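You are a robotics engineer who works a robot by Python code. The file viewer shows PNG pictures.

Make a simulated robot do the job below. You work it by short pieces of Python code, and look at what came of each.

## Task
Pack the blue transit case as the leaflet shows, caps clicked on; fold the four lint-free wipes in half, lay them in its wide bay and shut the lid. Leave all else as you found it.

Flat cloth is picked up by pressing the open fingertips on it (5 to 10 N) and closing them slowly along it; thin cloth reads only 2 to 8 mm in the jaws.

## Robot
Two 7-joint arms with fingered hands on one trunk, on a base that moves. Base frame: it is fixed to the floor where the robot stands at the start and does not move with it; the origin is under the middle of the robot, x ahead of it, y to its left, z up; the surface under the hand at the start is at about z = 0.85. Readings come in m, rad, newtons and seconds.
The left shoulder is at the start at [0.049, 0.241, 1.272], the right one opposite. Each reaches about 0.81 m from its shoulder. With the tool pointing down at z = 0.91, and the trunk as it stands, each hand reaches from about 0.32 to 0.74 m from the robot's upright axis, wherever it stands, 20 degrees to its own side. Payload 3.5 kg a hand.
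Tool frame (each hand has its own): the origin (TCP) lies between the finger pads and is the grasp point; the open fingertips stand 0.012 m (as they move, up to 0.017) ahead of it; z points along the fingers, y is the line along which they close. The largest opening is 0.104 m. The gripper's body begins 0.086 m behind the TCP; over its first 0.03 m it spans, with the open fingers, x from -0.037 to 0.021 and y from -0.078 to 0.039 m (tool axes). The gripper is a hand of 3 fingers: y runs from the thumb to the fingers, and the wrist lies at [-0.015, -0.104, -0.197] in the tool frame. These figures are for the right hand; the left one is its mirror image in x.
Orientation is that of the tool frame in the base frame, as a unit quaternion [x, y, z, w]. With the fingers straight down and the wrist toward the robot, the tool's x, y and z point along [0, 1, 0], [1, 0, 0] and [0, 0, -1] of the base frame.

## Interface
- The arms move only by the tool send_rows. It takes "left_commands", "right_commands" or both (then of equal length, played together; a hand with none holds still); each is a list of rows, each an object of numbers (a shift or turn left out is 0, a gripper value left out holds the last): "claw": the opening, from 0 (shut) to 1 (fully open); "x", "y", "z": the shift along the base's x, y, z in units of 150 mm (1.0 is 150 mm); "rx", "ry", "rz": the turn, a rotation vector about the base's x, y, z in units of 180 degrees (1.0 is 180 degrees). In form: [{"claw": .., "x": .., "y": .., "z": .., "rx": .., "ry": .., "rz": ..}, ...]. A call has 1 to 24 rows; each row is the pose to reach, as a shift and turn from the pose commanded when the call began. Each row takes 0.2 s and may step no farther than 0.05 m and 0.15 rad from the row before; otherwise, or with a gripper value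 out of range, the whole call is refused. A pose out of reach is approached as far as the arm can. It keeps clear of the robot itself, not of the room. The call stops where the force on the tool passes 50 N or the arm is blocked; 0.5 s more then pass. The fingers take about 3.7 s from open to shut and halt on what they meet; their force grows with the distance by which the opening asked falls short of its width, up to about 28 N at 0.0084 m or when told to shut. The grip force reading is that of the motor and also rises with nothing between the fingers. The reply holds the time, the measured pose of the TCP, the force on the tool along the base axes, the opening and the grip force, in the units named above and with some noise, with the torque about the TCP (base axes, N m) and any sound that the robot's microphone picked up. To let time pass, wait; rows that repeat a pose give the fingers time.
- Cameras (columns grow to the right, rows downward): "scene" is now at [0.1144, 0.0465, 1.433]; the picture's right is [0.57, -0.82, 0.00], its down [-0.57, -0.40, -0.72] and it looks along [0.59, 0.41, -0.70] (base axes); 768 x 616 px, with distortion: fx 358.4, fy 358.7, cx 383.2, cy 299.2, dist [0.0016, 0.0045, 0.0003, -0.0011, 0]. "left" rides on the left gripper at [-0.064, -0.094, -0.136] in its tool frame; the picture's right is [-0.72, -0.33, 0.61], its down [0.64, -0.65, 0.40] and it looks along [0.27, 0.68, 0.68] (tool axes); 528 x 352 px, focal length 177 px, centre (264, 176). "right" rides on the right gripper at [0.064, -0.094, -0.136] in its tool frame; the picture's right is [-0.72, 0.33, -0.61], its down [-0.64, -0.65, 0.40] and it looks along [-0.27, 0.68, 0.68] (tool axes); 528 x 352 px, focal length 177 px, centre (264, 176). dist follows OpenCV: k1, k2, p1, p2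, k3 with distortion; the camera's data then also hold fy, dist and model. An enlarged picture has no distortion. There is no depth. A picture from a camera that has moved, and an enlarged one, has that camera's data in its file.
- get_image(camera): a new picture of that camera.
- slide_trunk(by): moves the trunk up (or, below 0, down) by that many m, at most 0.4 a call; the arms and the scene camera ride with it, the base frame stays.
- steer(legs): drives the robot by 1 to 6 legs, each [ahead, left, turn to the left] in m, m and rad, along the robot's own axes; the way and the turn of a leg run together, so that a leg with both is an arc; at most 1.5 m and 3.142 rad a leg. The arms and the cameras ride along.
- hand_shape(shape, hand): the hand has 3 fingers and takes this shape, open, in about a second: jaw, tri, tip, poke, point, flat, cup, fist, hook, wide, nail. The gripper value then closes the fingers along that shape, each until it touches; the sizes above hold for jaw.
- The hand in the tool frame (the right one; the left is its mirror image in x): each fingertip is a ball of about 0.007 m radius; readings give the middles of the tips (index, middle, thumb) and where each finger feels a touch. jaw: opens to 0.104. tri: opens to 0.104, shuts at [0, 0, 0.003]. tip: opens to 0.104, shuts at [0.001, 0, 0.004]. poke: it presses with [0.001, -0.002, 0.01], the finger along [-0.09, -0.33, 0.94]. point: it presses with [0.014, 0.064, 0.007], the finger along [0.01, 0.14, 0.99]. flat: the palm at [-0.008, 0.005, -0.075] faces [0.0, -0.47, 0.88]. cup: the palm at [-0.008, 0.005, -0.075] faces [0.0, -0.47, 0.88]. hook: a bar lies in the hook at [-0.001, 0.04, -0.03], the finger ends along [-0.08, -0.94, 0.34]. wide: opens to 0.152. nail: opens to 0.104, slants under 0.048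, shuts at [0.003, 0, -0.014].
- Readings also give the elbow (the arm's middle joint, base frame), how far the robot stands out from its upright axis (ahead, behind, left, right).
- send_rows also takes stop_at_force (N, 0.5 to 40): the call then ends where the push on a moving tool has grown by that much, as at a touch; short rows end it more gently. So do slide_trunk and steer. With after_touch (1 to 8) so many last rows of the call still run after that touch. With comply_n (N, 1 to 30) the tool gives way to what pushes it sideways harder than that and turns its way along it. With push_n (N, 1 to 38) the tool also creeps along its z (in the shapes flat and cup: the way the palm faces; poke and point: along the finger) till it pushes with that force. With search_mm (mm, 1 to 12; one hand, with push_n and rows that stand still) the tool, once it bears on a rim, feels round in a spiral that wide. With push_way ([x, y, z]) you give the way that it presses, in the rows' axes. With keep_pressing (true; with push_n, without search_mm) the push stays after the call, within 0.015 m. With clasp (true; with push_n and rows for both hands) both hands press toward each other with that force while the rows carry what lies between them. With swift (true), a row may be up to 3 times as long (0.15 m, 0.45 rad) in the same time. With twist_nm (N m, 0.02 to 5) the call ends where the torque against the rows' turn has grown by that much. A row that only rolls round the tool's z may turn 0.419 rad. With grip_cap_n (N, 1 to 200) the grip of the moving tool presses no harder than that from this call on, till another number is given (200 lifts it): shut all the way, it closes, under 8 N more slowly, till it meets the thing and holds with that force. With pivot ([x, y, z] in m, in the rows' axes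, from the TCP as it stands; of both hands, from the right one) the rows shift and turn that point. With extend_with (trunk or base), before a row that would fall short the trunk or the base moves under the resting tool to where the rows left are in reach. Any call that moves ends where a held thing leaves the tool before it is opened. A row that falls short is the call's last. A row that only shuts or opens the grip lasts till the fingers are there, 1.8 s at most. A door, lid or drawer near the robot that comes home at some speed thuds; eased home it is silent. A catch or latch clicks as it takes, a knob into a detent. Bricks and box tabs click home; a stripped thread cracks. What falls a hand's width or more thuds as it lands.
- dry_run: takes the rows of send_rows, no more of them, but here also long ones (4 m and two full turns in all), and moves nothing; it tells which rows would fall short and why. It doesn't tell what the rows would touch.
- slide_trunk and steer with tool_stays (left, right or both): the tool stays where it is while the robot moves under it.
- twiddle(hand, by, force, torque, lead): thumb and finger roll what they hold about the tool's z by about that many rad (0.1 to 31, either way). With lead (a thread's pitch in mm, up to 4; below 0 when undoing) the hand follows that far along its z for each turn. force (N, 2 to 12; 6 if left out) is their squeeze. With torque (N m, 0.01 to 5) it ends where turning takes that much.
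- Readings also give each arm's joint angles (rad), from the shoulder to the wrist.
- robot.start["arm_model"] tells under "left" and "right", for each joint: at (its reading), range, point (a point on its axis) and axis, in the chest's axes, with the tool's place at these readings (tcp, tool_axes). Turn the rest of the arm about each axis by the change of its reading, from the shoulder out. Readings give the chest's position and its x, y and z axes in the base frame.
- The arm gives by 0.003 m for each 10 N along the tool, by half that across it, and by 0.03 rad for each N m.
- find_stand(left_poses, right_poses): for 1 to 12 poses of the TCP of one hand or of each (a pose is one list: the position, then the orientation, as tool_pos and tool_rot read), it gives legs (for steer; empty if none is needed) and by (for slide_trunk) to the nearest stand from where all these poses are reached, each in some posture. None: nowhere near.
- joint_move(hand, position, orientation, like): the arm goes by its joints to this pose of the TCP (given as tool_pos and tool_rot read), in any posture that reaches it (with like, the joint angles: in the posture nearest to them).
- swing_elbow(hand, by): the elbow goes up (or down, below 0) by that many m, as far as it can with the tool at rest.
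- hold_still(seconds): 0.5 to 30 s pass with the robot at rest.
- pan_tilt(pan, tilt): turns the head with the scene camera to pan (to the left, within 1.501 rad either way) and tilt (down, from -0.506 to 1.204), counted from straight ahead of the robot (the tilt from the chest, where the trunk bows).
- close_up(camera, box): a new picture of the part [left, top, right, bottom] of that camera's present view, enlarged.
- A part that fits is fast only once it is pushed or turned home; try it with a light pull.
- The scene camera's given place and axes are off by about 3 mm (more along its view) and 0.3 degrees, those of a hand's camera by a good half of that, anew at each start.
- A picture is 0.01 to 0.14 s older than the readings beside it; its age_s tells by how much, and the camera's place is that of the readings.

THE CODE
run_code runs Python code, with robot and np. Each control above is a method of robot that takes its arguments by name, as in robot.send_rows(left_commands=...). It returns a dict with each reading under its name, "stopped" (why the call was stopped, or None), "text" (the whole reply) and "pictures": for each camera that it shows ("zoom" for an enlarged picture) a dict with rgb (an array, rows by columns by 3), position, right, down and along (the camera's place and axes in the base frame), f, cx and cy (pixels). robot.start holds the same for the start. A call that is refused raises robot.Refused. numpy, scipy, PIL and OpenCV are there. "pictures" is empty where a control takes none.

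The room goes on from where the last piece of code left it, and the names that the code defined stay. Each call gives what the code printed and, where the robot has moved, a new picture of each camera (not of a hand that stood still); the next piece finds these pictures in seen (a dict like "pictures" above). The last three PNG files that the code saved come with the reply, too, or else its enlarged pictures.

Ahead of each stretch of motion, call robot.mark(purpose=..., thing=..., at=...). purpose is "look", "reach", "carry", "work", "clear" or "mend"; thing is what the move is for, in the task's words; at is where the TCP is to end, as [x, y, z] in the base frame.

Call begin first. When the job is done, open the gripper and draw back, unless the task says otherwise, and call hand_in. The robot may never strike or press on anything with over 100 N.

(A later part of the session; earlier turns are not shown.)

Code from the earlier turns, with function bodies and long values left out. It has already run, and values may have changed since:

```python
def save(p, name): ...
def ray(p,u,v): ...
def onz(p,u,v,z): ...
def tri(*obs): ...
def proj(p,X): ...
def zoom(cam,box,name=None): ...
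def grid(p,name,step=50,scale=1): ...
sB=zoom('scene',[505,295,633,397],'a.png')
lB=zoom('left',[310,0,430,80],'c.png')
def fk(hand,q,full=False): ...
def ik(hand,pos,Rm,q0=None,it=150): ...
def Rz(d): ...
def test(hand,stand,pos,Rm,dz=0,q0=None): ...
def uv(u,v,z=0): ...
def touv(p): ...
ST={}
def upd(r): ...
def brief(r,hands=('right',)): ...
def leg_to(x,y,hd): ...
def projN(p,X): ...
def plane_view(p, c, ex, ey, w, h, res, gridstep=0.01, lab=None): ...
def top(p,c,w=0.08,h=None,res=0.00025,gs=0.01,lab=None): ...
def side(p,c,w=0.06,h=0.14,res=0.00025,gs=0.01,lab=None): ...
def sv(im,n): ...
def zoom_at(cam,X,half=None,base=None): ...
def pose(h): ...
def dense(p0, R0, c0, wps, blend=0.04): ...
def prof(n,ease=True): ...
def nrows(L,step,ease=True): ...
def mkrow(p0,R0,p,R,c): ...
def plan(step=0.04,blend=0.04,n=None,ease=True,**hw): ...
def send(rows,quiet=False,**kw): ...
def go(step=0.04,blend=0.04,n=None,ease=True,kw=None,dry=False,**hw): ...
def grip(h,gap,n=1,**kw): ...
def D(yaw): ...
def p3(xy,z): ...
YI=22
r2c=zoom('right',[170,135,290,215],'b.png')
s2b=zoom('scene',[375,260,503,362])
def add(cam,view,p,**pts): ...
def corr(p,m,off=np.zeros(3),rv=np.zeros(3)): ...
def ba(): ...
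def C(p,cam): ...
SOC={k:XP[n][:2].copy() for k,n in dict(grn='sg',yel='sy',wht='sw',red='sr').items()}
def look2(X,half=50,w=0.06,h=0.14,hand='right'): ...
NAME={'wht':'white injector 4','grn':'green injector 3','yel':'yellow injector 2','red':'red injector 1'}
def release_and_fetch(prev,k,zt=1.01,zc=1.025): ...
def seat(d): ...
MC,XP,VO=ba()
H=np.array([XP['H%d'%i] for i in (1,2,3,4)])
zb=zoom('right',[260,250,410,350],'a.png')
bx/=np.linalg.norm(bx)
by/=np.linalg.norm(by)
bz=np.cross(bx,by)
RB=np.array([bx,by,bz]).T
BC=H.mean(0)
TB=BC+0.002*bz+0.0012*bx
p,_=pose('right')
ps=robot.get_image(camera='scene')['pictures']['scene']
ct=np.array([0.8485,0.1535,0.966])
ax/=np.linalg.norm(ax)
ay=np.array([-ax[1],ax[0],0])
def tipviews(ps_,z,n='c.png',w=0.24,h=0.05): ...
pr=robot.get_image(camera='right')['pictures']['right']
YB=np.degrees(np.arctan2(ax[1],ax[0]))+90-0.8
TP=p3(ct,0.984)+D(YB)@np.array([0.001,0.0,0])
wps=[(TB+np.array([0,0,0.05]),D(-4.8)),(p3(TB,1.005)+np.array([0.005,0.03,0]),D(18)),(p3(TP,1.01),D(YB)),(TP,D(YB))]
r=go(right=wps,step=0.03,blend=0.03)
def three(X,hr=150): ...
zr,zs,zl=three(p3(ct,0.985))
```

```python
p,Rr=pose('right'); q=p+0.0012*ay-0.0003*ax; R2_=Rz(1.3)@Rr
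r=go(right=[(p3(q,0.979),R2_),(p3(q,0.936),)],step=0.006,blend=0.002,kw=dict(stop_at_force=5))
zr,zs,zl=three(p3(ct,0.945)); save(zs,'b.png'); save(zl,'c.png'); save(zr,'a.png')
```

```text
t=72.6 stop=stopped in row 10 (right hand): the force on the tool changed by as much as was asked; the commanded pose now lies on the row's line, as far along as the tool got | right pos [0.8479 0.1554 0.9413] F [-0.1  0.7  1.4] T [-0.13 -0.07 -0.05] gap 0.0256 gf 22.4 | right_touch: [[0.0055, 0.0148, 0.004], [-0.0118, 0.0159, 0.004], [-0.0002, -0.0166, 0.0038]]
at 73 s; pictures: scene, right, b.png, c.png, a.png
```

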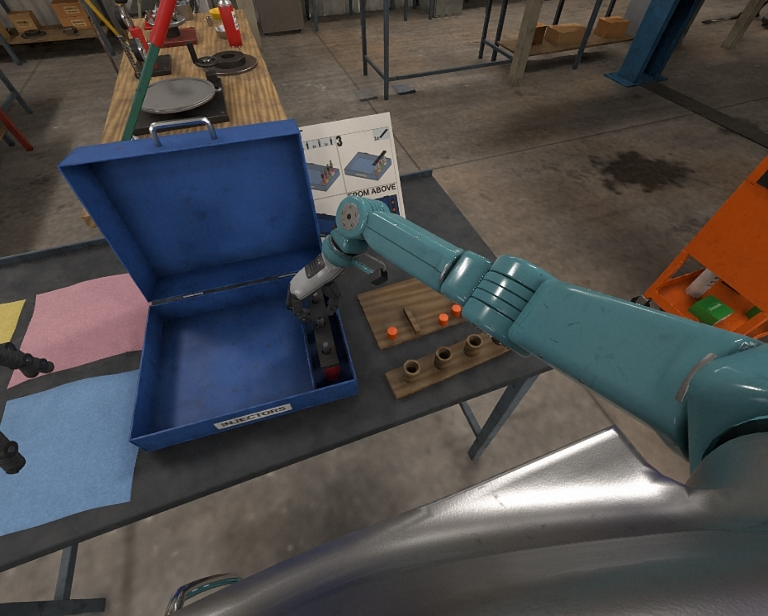

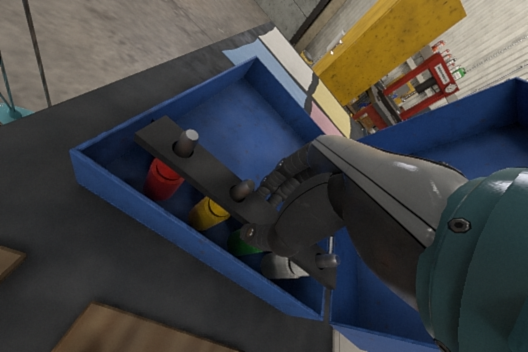

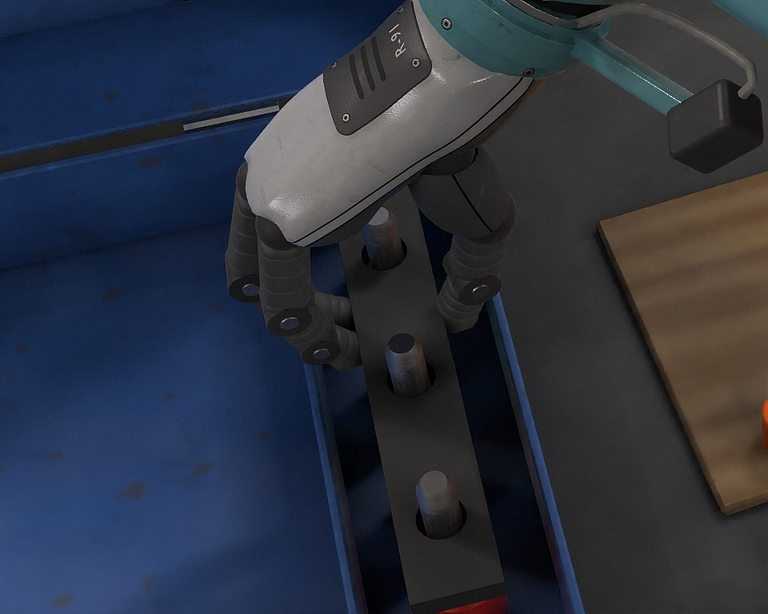

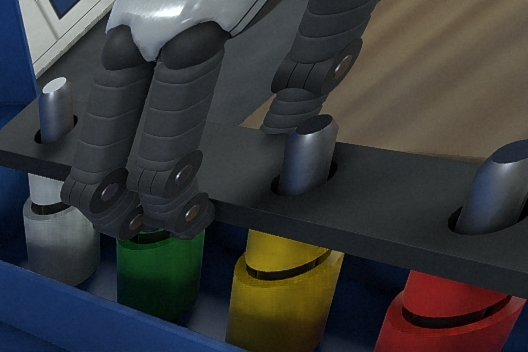

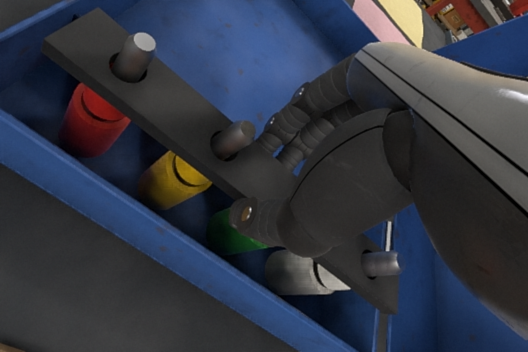

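```python
cc=np.array([0.745,-0.07,0.868])
pr=robot.get_image(camera='right')['pictures']['right']
a=top(C(s2b,'scene'),cc,0.26,0.12,res=0.00028)
b=top(C(s2b,'scene'),p3(cc,0.8745),0.26,0.12,res=0.00028)
sv(np.vstack([a,b]),'a.png')
sv(np.hstack([side(C(p,c),p3(XP[k],0.865),0.04,0.05,res=0.00015,gs=0.005) for p,c,k in ((zb,'right','c1'),(sB,'scene','c1'),(lB,'left','c1'),(r2c,'right','c2'))]),'b.png')
```

```text
at 73 s; pictures: a.png, b.png
```

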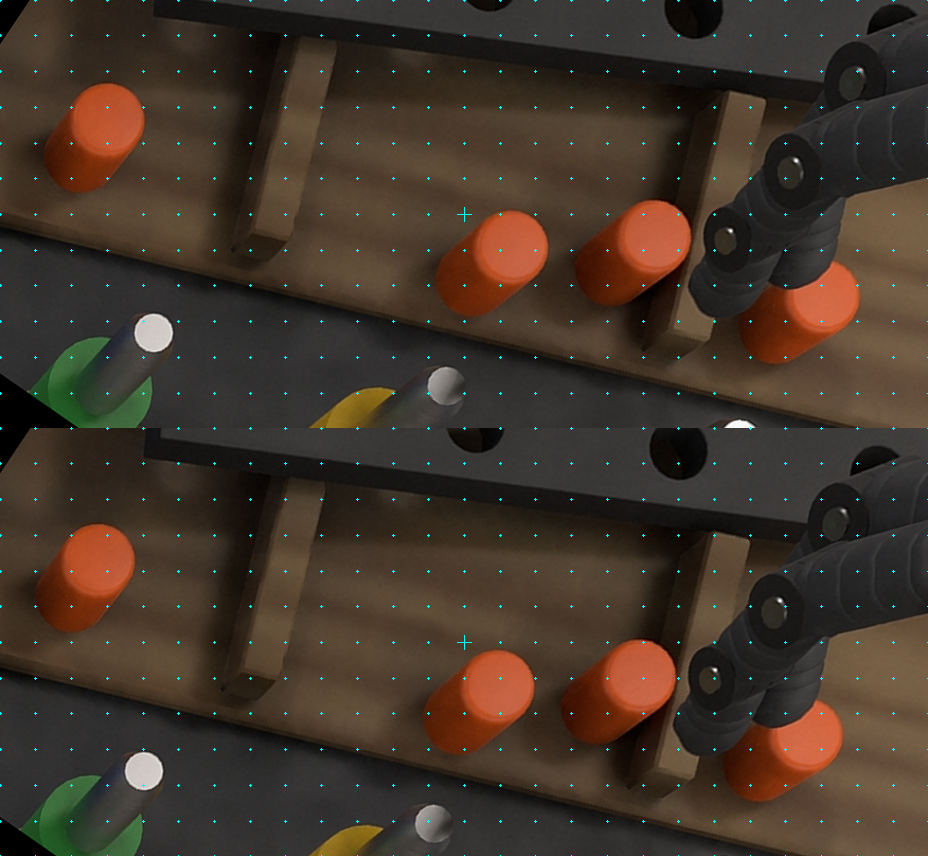

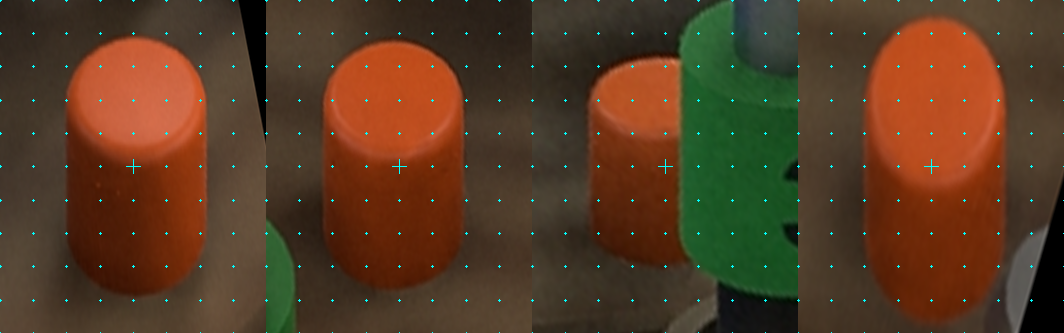

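```python
YC=5
CAP={k:XP[k].copy() for k in('c1','c2','c3','c4')}
CAP['c1'][:2]+=[0.0002,0.0002]
OFFC=D(YC)@np.array([0.0018,0,0])
p,Rr=pose('right')
robot.mark(purpose='clear',thing='retaining bar',at=[p[0],p[1],1.0])
grip('right',0.045)
t=p3(CAP['c1'],0.870)+OFFC
robot.mark(purpose='reach',thing='first cap',at=t.tolist())
r=go(right=[(p3(p,1.005),Rr,0.045),(p3(t,0.995),D(YC+10),0.04),(p3(t,0.92),D(YC),0.038),(t,D(YC),0.036)],step=0.033,blend=0.025)
def lookcap(X,w=0.05,h=0.06,left=True):
    pr=robot.get_image(camera='right')['pictures']['right']
    z=zoom_at('right',X,half=44,base=pr); save(z,'a.png')
    z2=zoom_at('scene',X); save(z2,'b.png')
    ims=[side(C(z,'right'),X,w,h,res=0.00014,gs=0.005),side(C(z2,'scene'),X,w,h,res=0.00014,gs=0.005)]; ps=[C(z,'right'),C(z2,'scene')]
    pl=robot.get_image(camera='left')['pictures']['left']; u,v=proj(pl,X)
    if left and 0<u<528 and -10<v<352:
        z3=zoom_at('left',X,base=pl); ims.append(side(C(z3,'left'),X,w,h,res=0.00014,gs=0.005)); ps.append(C(z3,'left'))
    sv(np.hstack(ims),'c.png'); return ps
_=lookcap(p3(CAP['c1'],0.865))
```

```text
t=73.9 stop=None | right pos [0.8476 0.1553 0.9407] F [-0.1  1.1  0.1] T [-0.16 -0.02 -0.02] gap 0.0446 gf 0.1
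t=77.7 stop=None | right pos [0.7683 0.0344 0.8698] F [-0.5  0.5  0.4] T [-0.06 -0.04 -0.04] gap 0.0364 gf 0.1
at 78 s; pictures: scene, right, a.png, b.png, c.png
```

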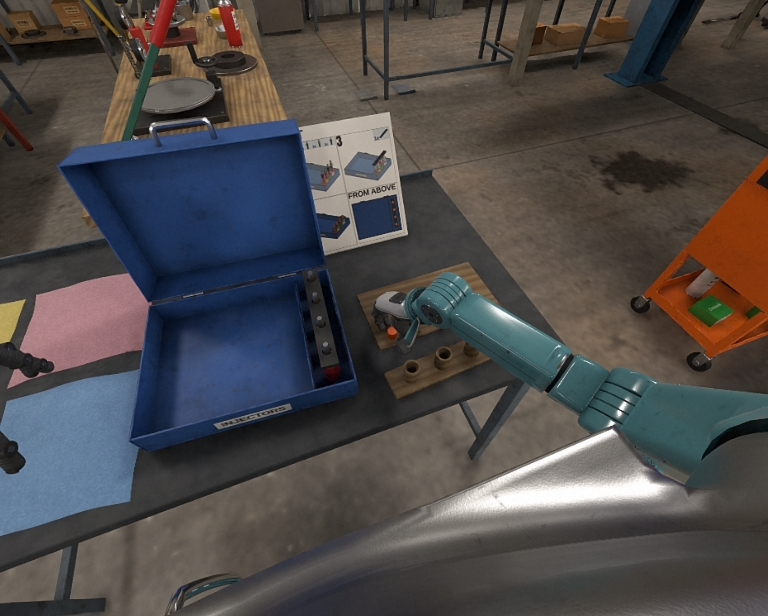

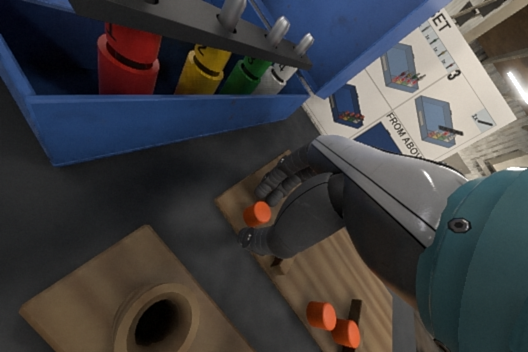

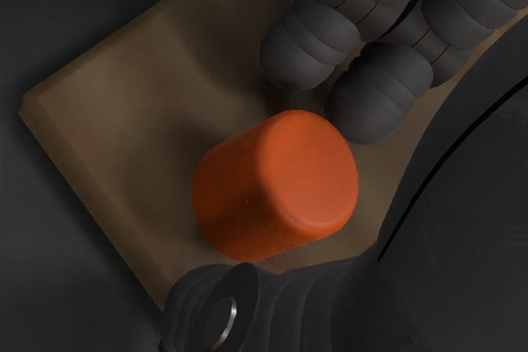

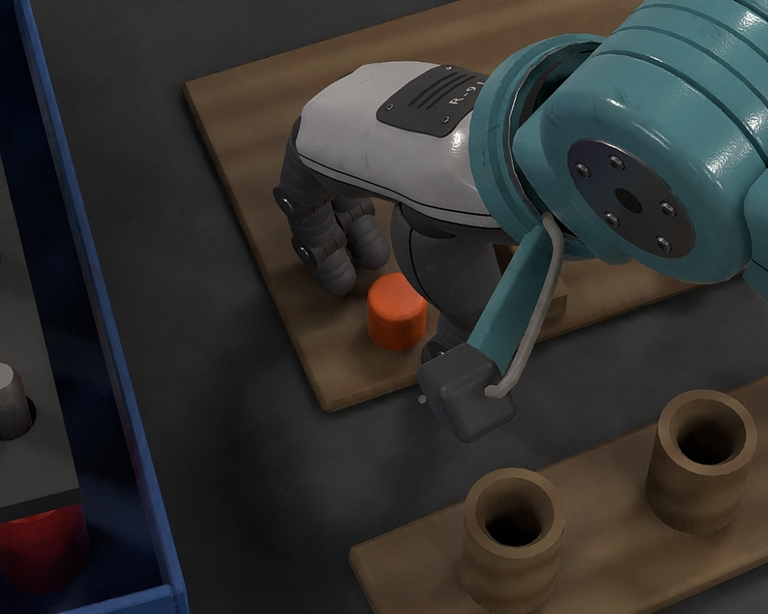

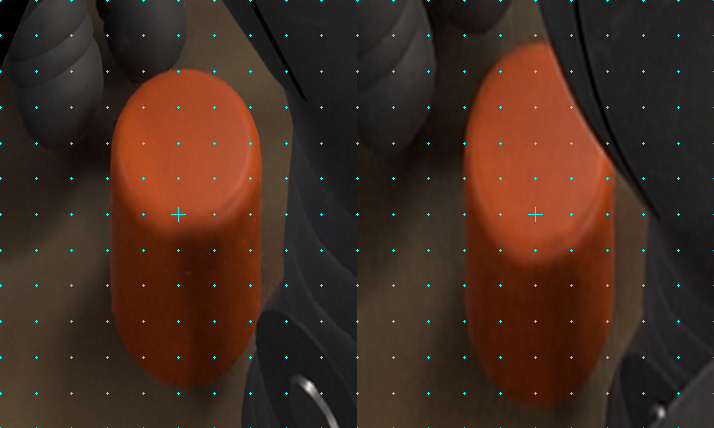

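```python
zs=zoom_at('scene',ct); zl=zoom('left',[395,10,528,100])
tipviews([(zs,'scene'),(zl,'left')],0.966,'d.png')
r=grip('right',0.005,grip_cap_n=16); print(ST['right_fingertips'])
_=lookcap(p3(CAP['c1'],0.865))
tipviews([(zs,'scene'),(zl,'left')],0.966,'b.png')
```

```text
t=79.1 stop=None | right pos [0.7683 0.0345 0.8701] F [-0.5  0.6  0.4] T [-0.08 -0.05 -0.04] gap 0.0144 gf 15.7 | right_touch: [[0.0043, 0.009, 0.0039], [-0.0078, 0.009, 0.0032], [-0.001, -0.0091, 0.0021]]
[[0.0057, 0.0129, 0.0047], [-0.0103, 0.0139, 0.0034], [0.0005, -0.0141, 0.002]]
at 79 s; pictures: scene, right, a.png, c.png, b.png
```

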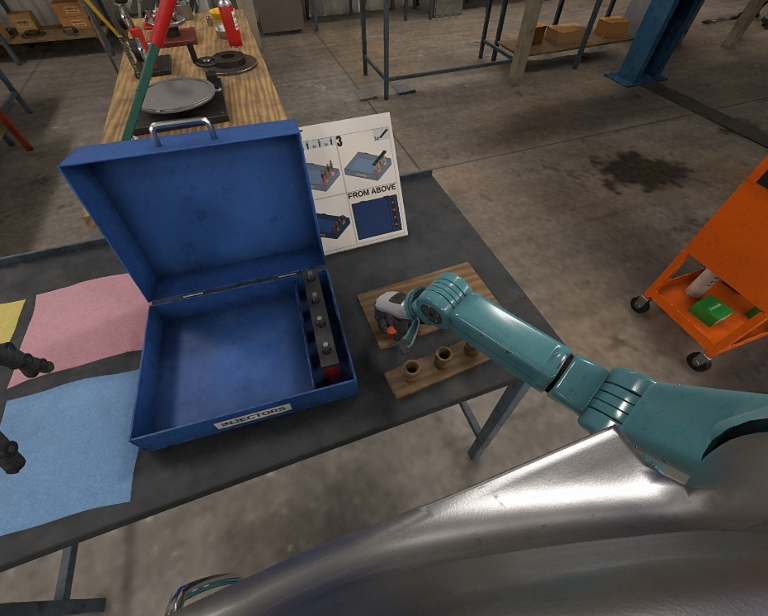

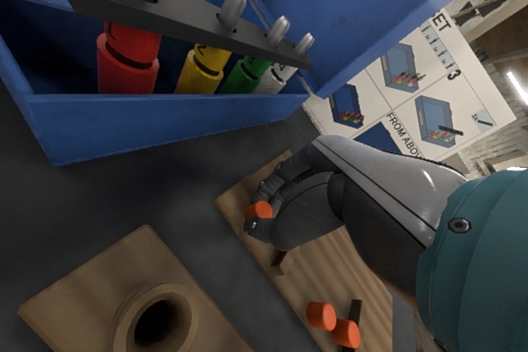

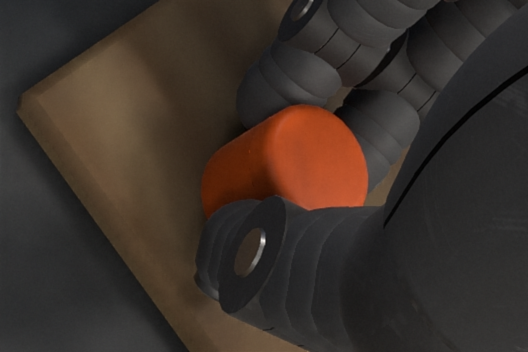

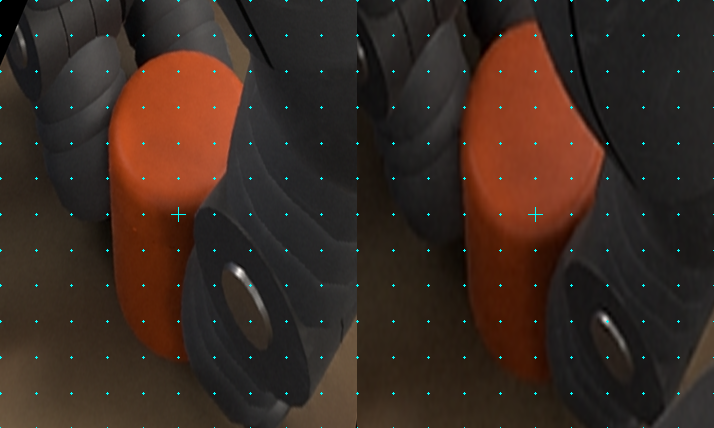

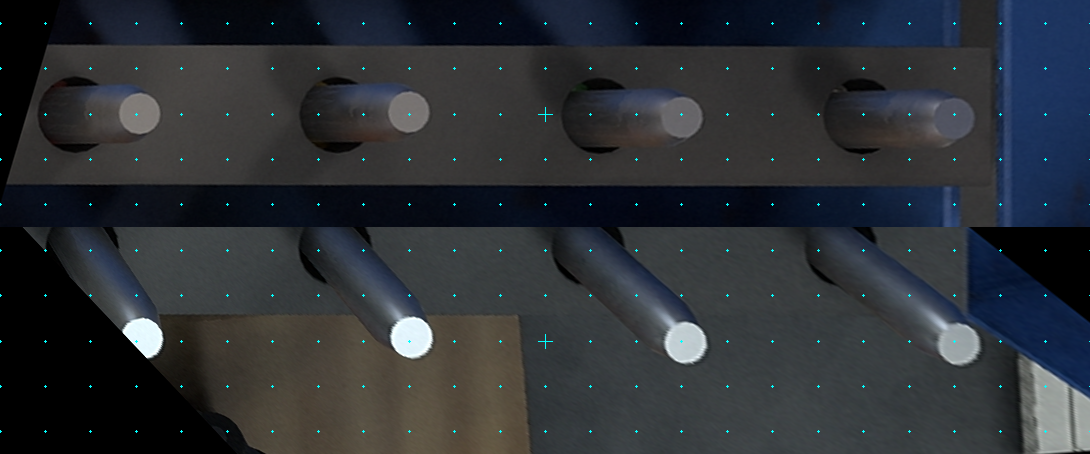

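```python
STEM={k:ct+a*1e-3*ax+b*1e-3*ay for k,(a,b) in dict(red=(-89.0,.4),yel=(-29.7,.6),grn=(30.4,-.6),wht=(90.3,-.7)).items()}
def carry_cap(k,yaw=YC):
    p,_=pose('right'); t=p3(STEM[k],0.987)+D(YC)@np.array([0.0018,-0.0003,0])
    robot.mark(purpose='carry',thing='cap for '+NAME[k],at=p3(t,0.966).tolist())
    return go(right=[(p3(p,0.93),D(yaw)),(p3(p*0.75+t*0.25,1.005),D(YC)),(p3(t,1.008),),(t,)],step=0.033,blend=0.025)
r=carry_cap('wht')
ps=lookcap(p3(STEM['wht'],0.972))
```

```text
t=81.7 stop=None | right pos [0.934  0.1261 0.987 ] F [ 0.   0.  -0.1] T [ 0.   -0.02  0.01] gap 0.0148 gf 16.1 | right_touch: [[0.0037, 0.0091, 0.0035], [-0.0084, 0.009, 0.0029], [0.0002, -0.0088, 0.0017]]
at 82 s; pictures: scene, right, a.png, b.png, c.png
```

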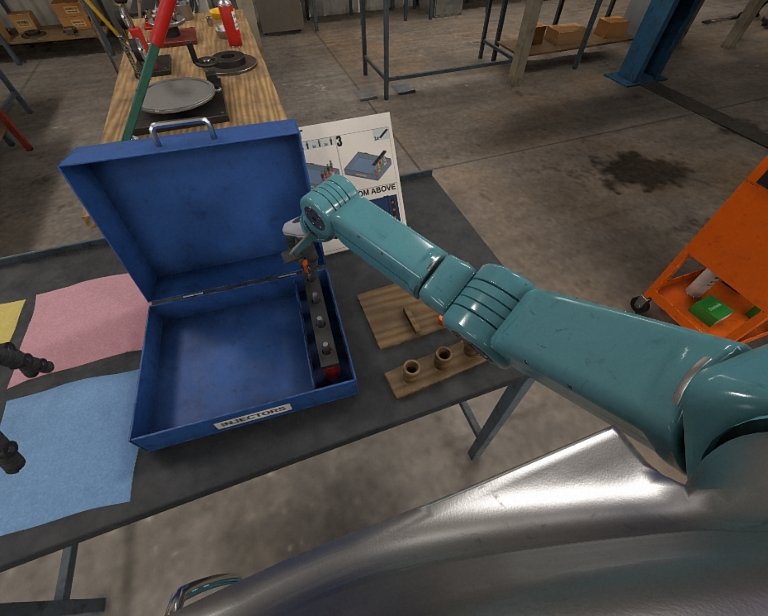

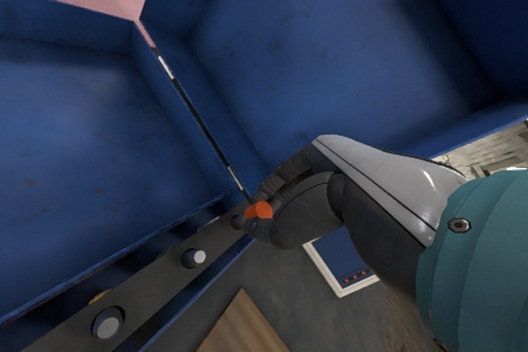

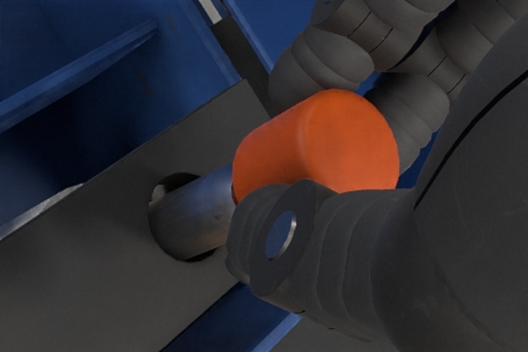

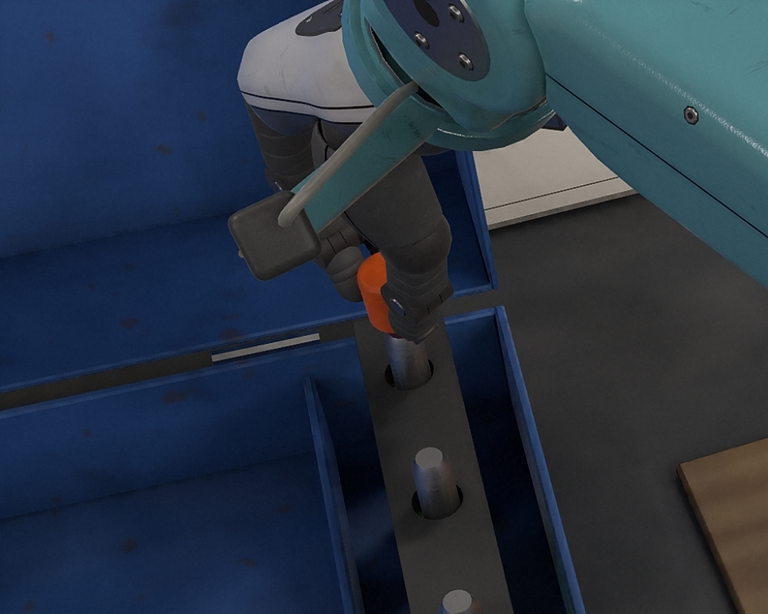

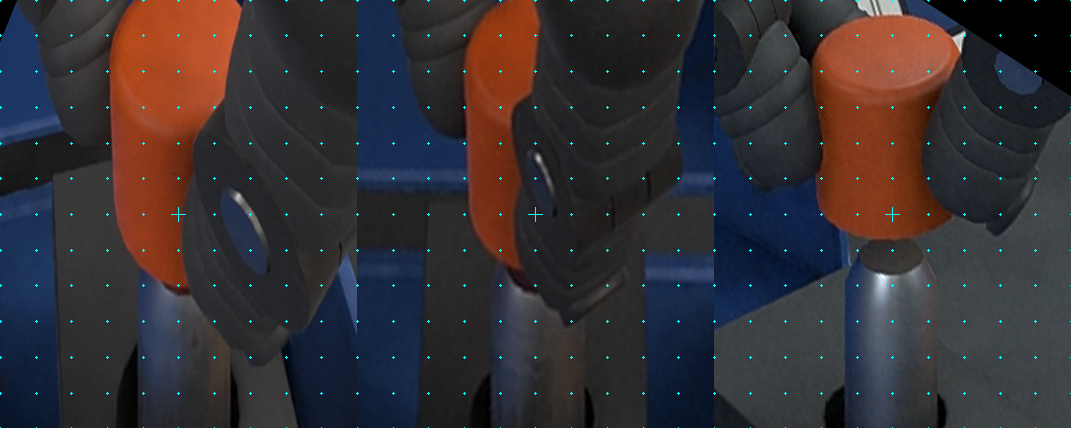

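```python
robot.mark(purpose='work',thing='cap on white injector 4',at=p3(STEM['wht'],0.963).tolist())
p,Rr=pose('right'); q=p+np.array([-0.0001,0.0006,0])
r=go(right=[(p3(q,0.983),D(YC)),(p3(q,0.960),)],step=0.003,blend=0.002,kw=dict(stop_at_force=8)); print(r['text'])
ps=lookcap(p3(STEM['wht'],0.962))
```

```text
t=84.6 stop=stopped in row 11 (right hand): the force on the tool changed by as much as was asked; the commanded pose now lies on the row's line, as far along as the tool got | right pos [0.9342 0.1271 0.9662] F [-0.8  0.1  2. ] T [-0.01 -0.1  -0.03] gap 0.0148 gf 16.0 | right_touch: [[0.0039, 0.0089, 0.0044], [-0.0089, 0.0086, 0.0031], [-0.0012, -0.0094, 0.0026]]
time: 84.6
left_tool_pos: [0.7933, 0.5312, 1.1065]
left_tool_rot: [0.792, 0.611, 0.0, 0.0]
left_ft_force: [0.0, 0.3, 0.2]
left_wrist_torque: [-0.04, 0.02, -0.03]
left_finger_gap: 0.1037
left_gripper_force: 0.2
left_shape: jaw
left_fingertips: [[-0.0054, 0.0577, 0.0032], [0.0109, 0.0588, 0.0039], [-0.0005, -0.0582, 0.0024]]
left_joint angles: [0.173, 0.784, -0.007, 2.407, 0.665, -1.696, 0.559]
left_elbow: [0.5469, 0.7491, 1.146]
right_tool_pos: [0.9342, 0.1271, 0.9662]
right_tool_rot: [0.676, 0.737, 0.003, 0.002]
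right_ft_force: [-0.8, 0.1, 2.0]
right_wrist_torque: [-0.01, -0.1, -0.03]
right_finger_gap: 0.0148
right_gripper_force: 16.0
right_shape: jaw
right_fingertips: [[0.0058, 0.0128, 0.0041], [-0.0103, 0.0139, 0.0034], [-0.0008, -0.0143, 0.0013]]
right_touch: [[0.0039, 0.0089, 0.0044], [-0.0089, 0.0086, 0.0031], [-0.0012, -0.0094, 0.0026]]
right_joint angles: [0.89, -0.01, -0.639, 0.892, 0.353, -0.984, 0.178]
right_elbow: [0.556, 0.05, 1.172]
right joints allow a turn about the tool's z of: [0.873, -0.524]
trunk travel left (down, up): [-0.449, 0.305]
robot x, y, heading: [0.3465, 0.3339, -0.256]
stands out: [0.68, 0.24, 0.53, 0.3]
chest position: [0.3579, 0.3297, 1.3544]
chest axes: [[0.9666, -0.2532, -0.0392], [0.2534, 0.9674, 0.0], [0.038, -0.0099, 0.9992]]
head pan, tilt: [-0.351, 0.901]
stopped in row 11 (right hand): the force on the tool changed by as much as was asked; the commanded pose now lies on the row's line, as far along as the tool got
at 85 s; pictures: scene, right, a.png, b.png, c.png
```

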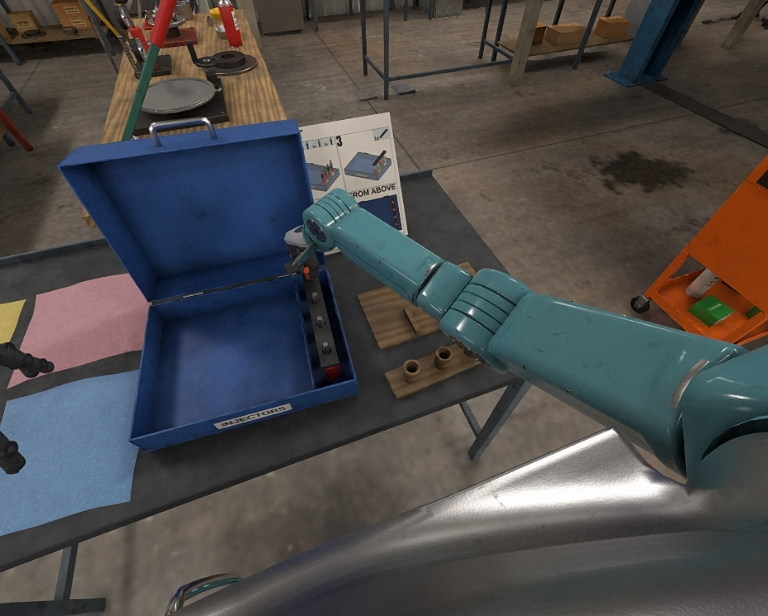

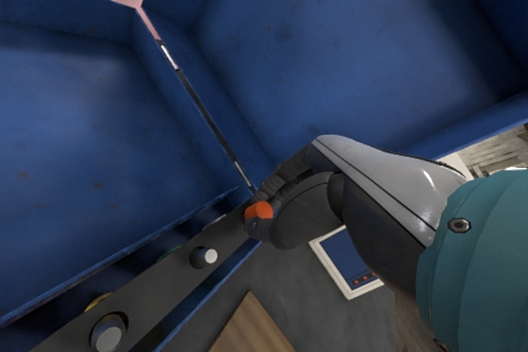

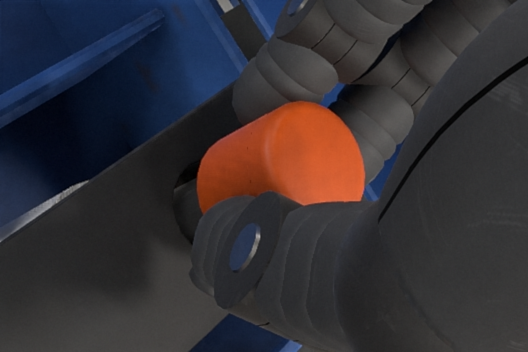

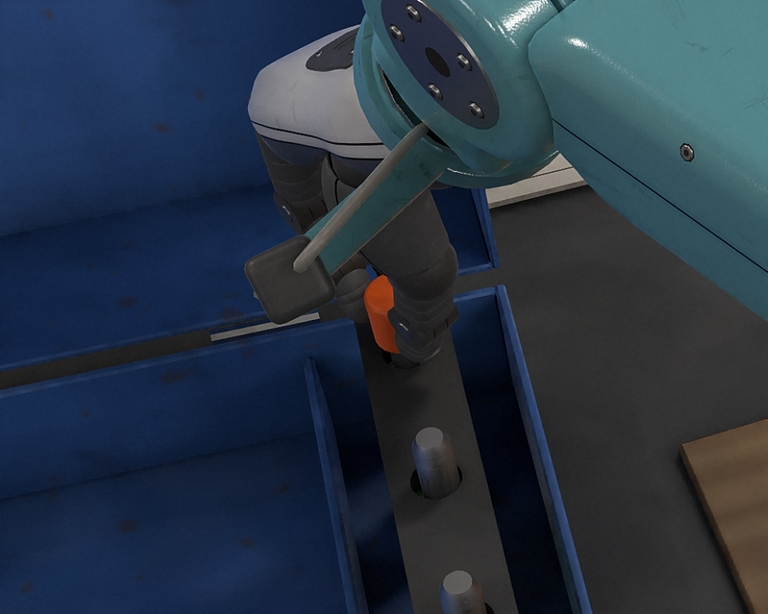

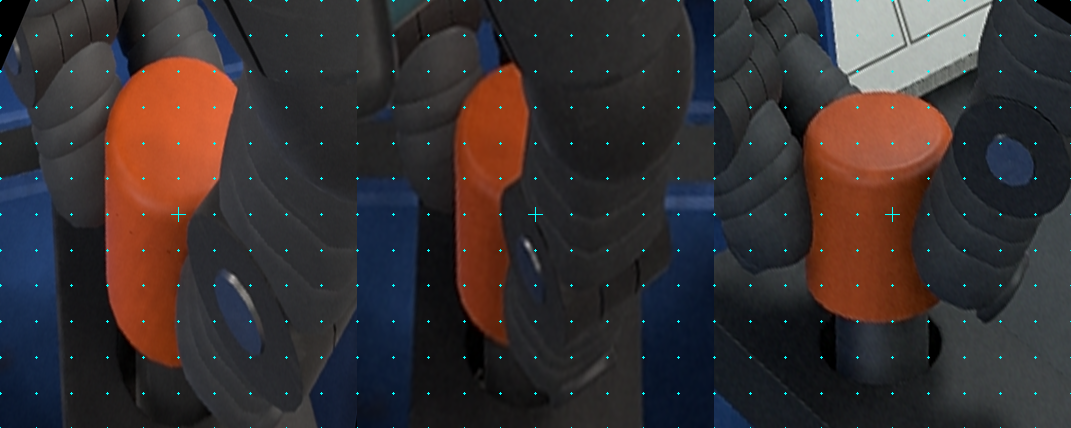

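```python
p,Rr=pose('right')
r=go(right=[(p3(p,p[2]-0.013),Rr,0.0)],n=9,ease=False,kw=dict(stop_at_force=28,grip_cap_n=200)); print([l for l in r['text'].split('\n') if not l.startswith('left')])
ps=lookcap(p3(STEM['wht'],0.962))
```

```text
t=86.8 stop=None | right pos [0.9361 0.1285 0.964 ] F [-1.6  1.2 18. ] T [-0.09 -0.04 -0.05] gap 0.0126 gf 28.0 | right_touch: [[0.0035, 0.0094, 0.003], [-0.0092, 0.0086, 0.0029], [-0.0012, -0.0086, 0.0024]]
['time: 86.8', 'right_tool_pos: [0.9361, 0.1285, 0.964]', 'right_tool_rot: [0.676, 0.737, 0.005, 0.008]', 'right_ft_force: [-1.6, 1.2, 18.0]', 'right_wrist_torque: [-0.09, -0.04, -0.05]', 'right_finger_gap: 0.0126', 'right_gripper_force: 28.0', 'right_shape: jaw', 'right_fingertips: [[0.0069, 0.0123, 0.0027], [-0.012, 0.0129, 0.0034], [-0.001, -0.0141, 0.0024]]', 'right_touch: [[0.0035, 0.0094, 0.003], [-0.0092, 0.0086, 0.0029], [-0.0012, -0.0086, 0.0024]]', 'right_joint angles: [0.894, -0.019, -0.641, 0.866, 0.344, -0.958, 0.176]', 'right_elbow: [0.557, 0.053, 1.173]', "right joints allow a turn about the tool's z of: [0.873, -0.524]", 'trunk travel left (down, up): [-0.449, 0.305]', 'robot x, y, heading: [0.3465, 0.3339, -0.256]', 'stands out: [0.68, 0.24, 0.53, 0.3]', 'chest position: [0.3565, 0.3301, 1.3545]', 'chest axes: [[0.9667, -0.2532, -0.038], [0.2534, 0.9674, -0.0001], [0.0368, -0.0095, 0.9993]]', 'head pan, tilt: [-0.351, 0.901]']
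at 87 s; pictures: scene, right, a.png, b.png, c.png
```

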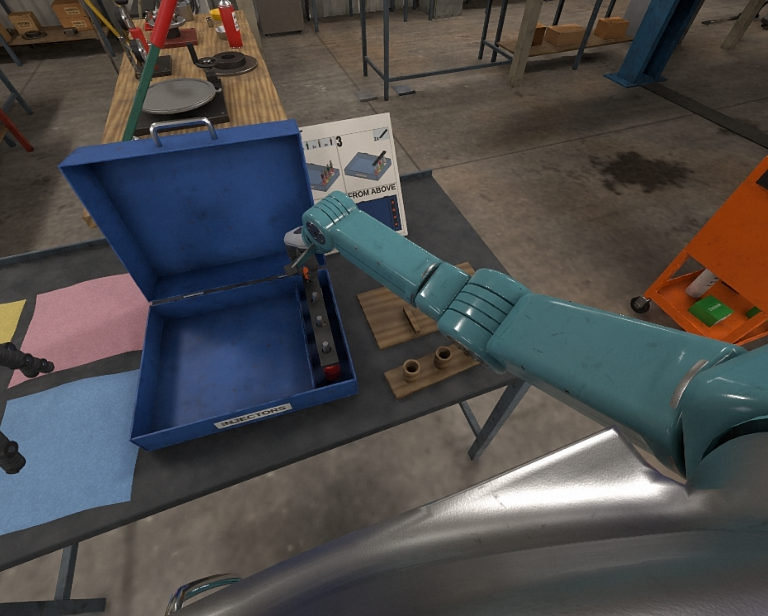

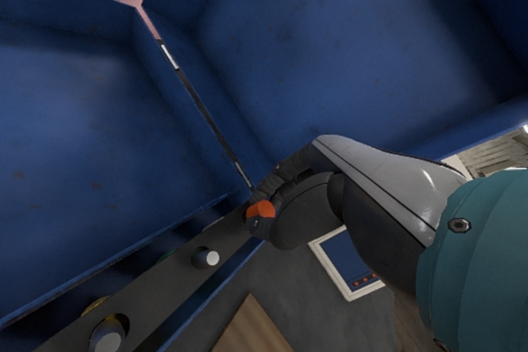

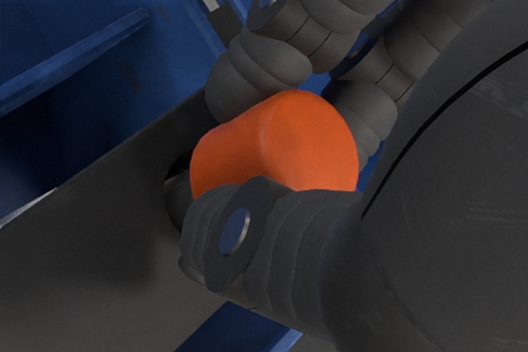

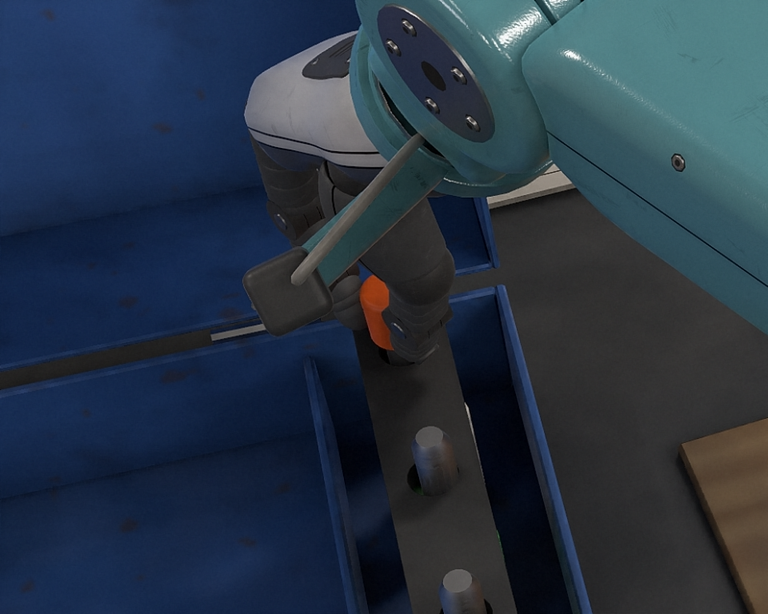

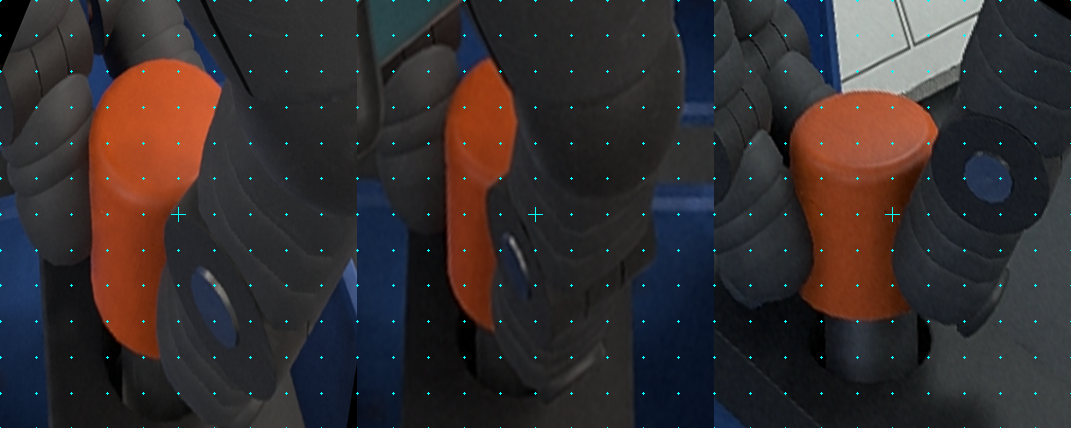

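```python
def rel(h,d,n=1,claw=None,rv=None,hold=0,**kw):
    rows=[]
    for i in list(range(1,n+1))+[n]*hold:
        x=np.array(d,float)*i/n/0.15; row=dict(x=float(x[0]),y=float(x[1]),z=float(x[2]))
        if rv is not None:
            a=np.array(rv,float)*i/n/np.pi; row.update(rx=float(a[0]),ry=float(a[1]),rz=float(a[2]))
        if claw is not None: row['claw']=claw/0.104
        rows.append(row)
    r=send({h:rows},**kw)
    ex=[l for l in r['text'].split('\n') if not l.startswith(('left','right','time','trunk','robot x','stands','chest','head'))]
    if ex: print('   >>',ex)
    return r
r=rel('right',[-0.0032,-0.0024,-0.009],n=6)
ps=lookcap(p3(STEM['wht'],0.962))
```

```text
t=88.3 stop=None | right pos [0.9348 0.1283 0.959 ] F [-0.5  2.6 22.8] T [-0.06 -0.07 -0.01] gap 0.0130 gf 27.9 | right_touch: [[0.0027, 0.0077, 0.0026], [-0.01, 0.0103, 0.0018], [-0.0008, -0.0094, 0.0018]] | heard: snap
   >> ['heard: snap']
at 88 s; pictures: scene, right, a.png, b.png, c.png
```

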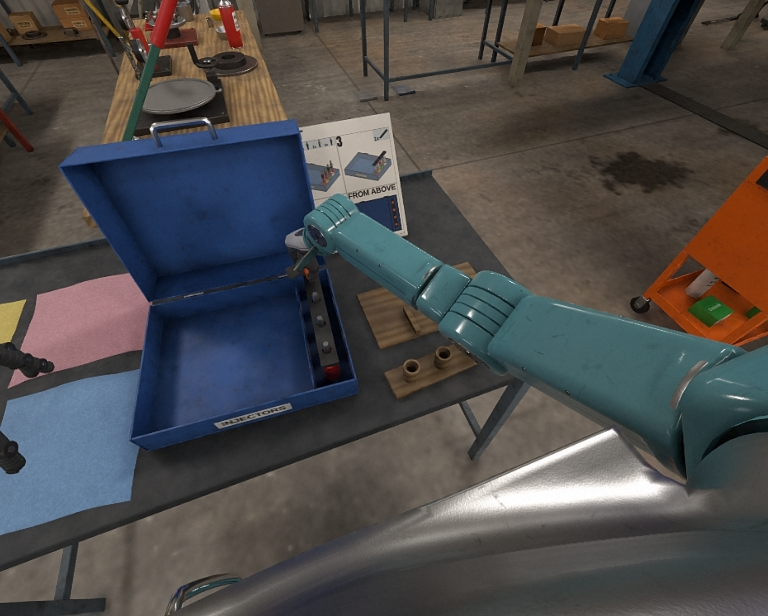

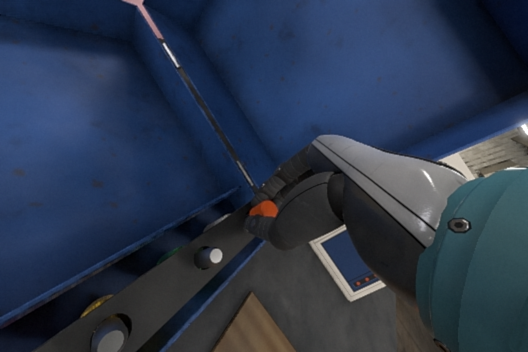

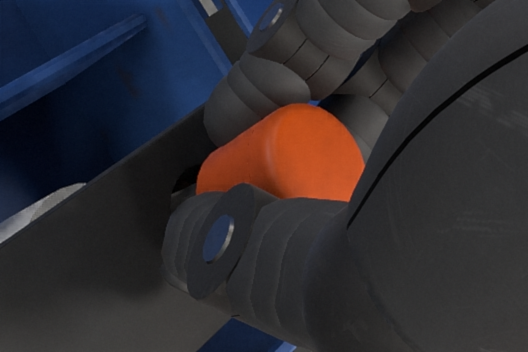

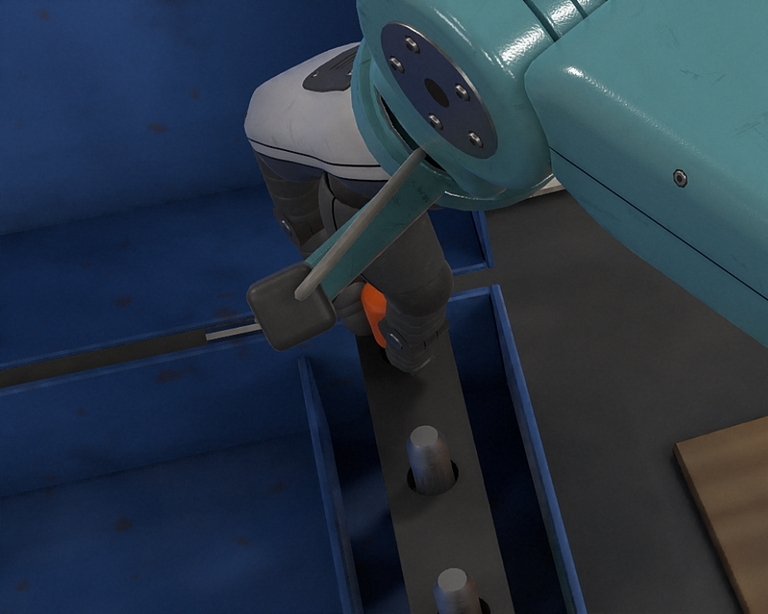

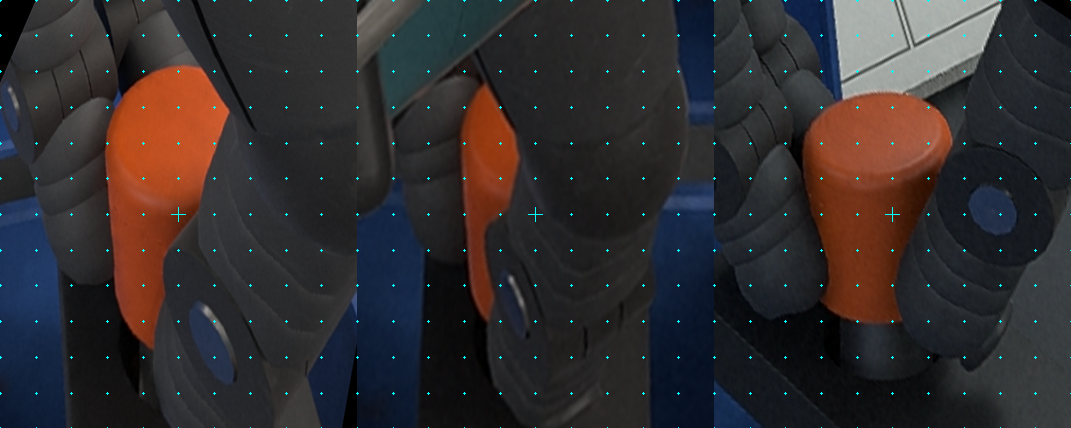

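```python
r=rel('right',[0.0032,0.002,0.019],n=4)
zl=zoom('left',[380,0,470,60],'d.png')
ps=lookcap(p3(STEM['wht'],0.945),h=0.09)
```

```text
t=89.4 stop=None | right pos [0.9338 0.1268 0.962 ] F [0.4 2.6 0. ] T [ 0.02 -0.16  0.  ] gap 0.0126 gf 27.7 | right_touch: [[0.0016, 0.0083, 0.0034], [-0.0098, 0.0102, 0.0035], [-0.001, -0.0089, 0.0021]]
at 89 s; pictures: scene, right, a.png, b.png, c.png
```

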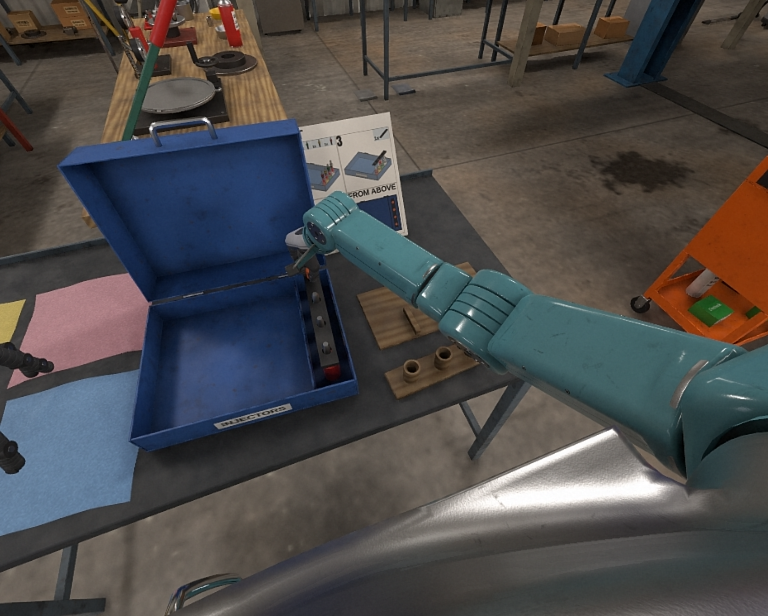

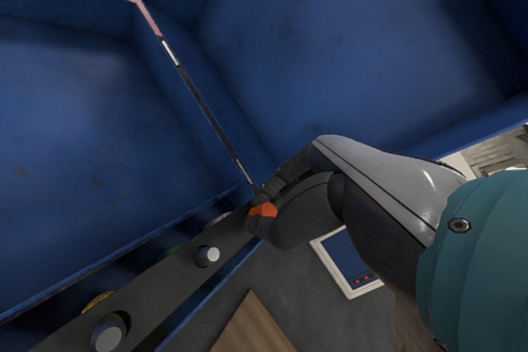

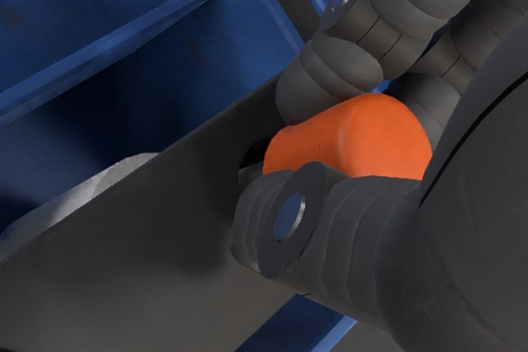

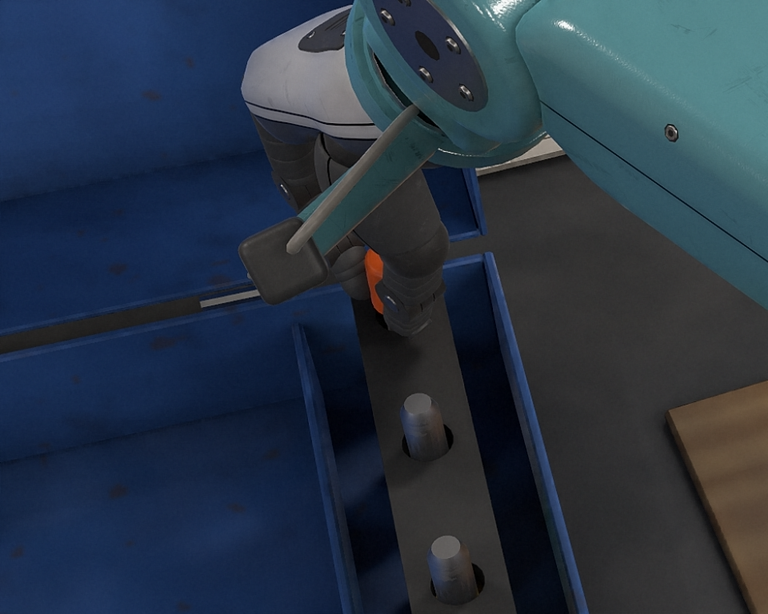

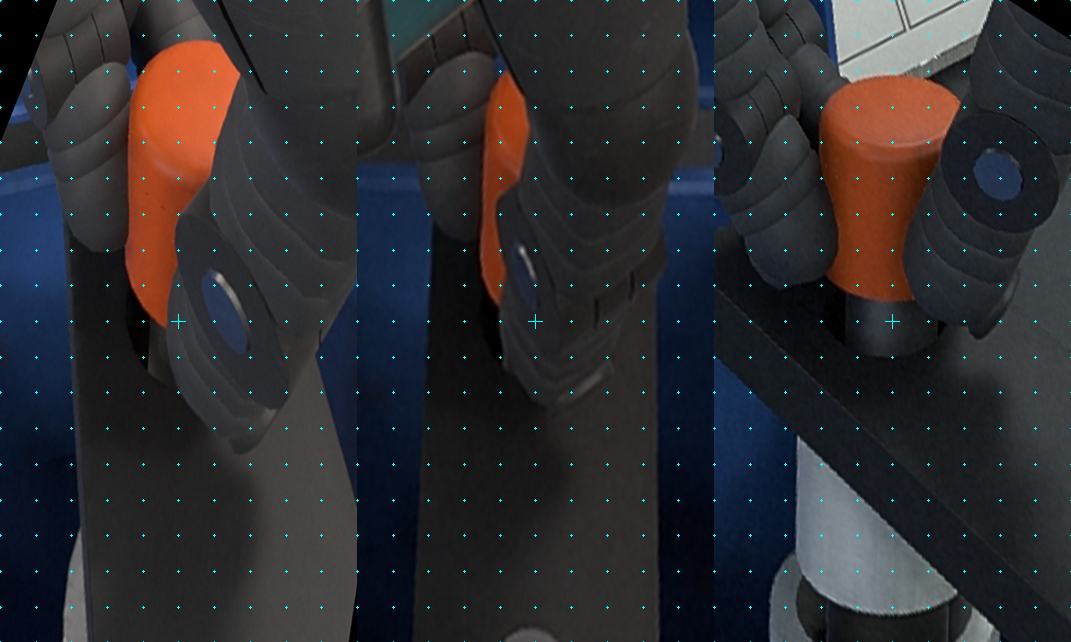

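```python
r=rel('right',[0.0003,0.0008,0.0045],n=2)
ps=lookcap(p3(STEM['wht'],0.945),h=0.09)
```

```text
t=90.0 stop=None | right pos [0.9334 0.1268 0.9652] F [ 0.2  1.  -3.3] T [ 0.01 -0.16 -0.01] gap 0.0126 gf 28.2 | right_touch: [[0.0012, 0.0084, 0.0024], [-0.011, 0.009, 0.0036], [-0.0013, -0.0086, 0.0019]]
at 90 s; pictures: scene, right, a.png, b.png, c.png
```

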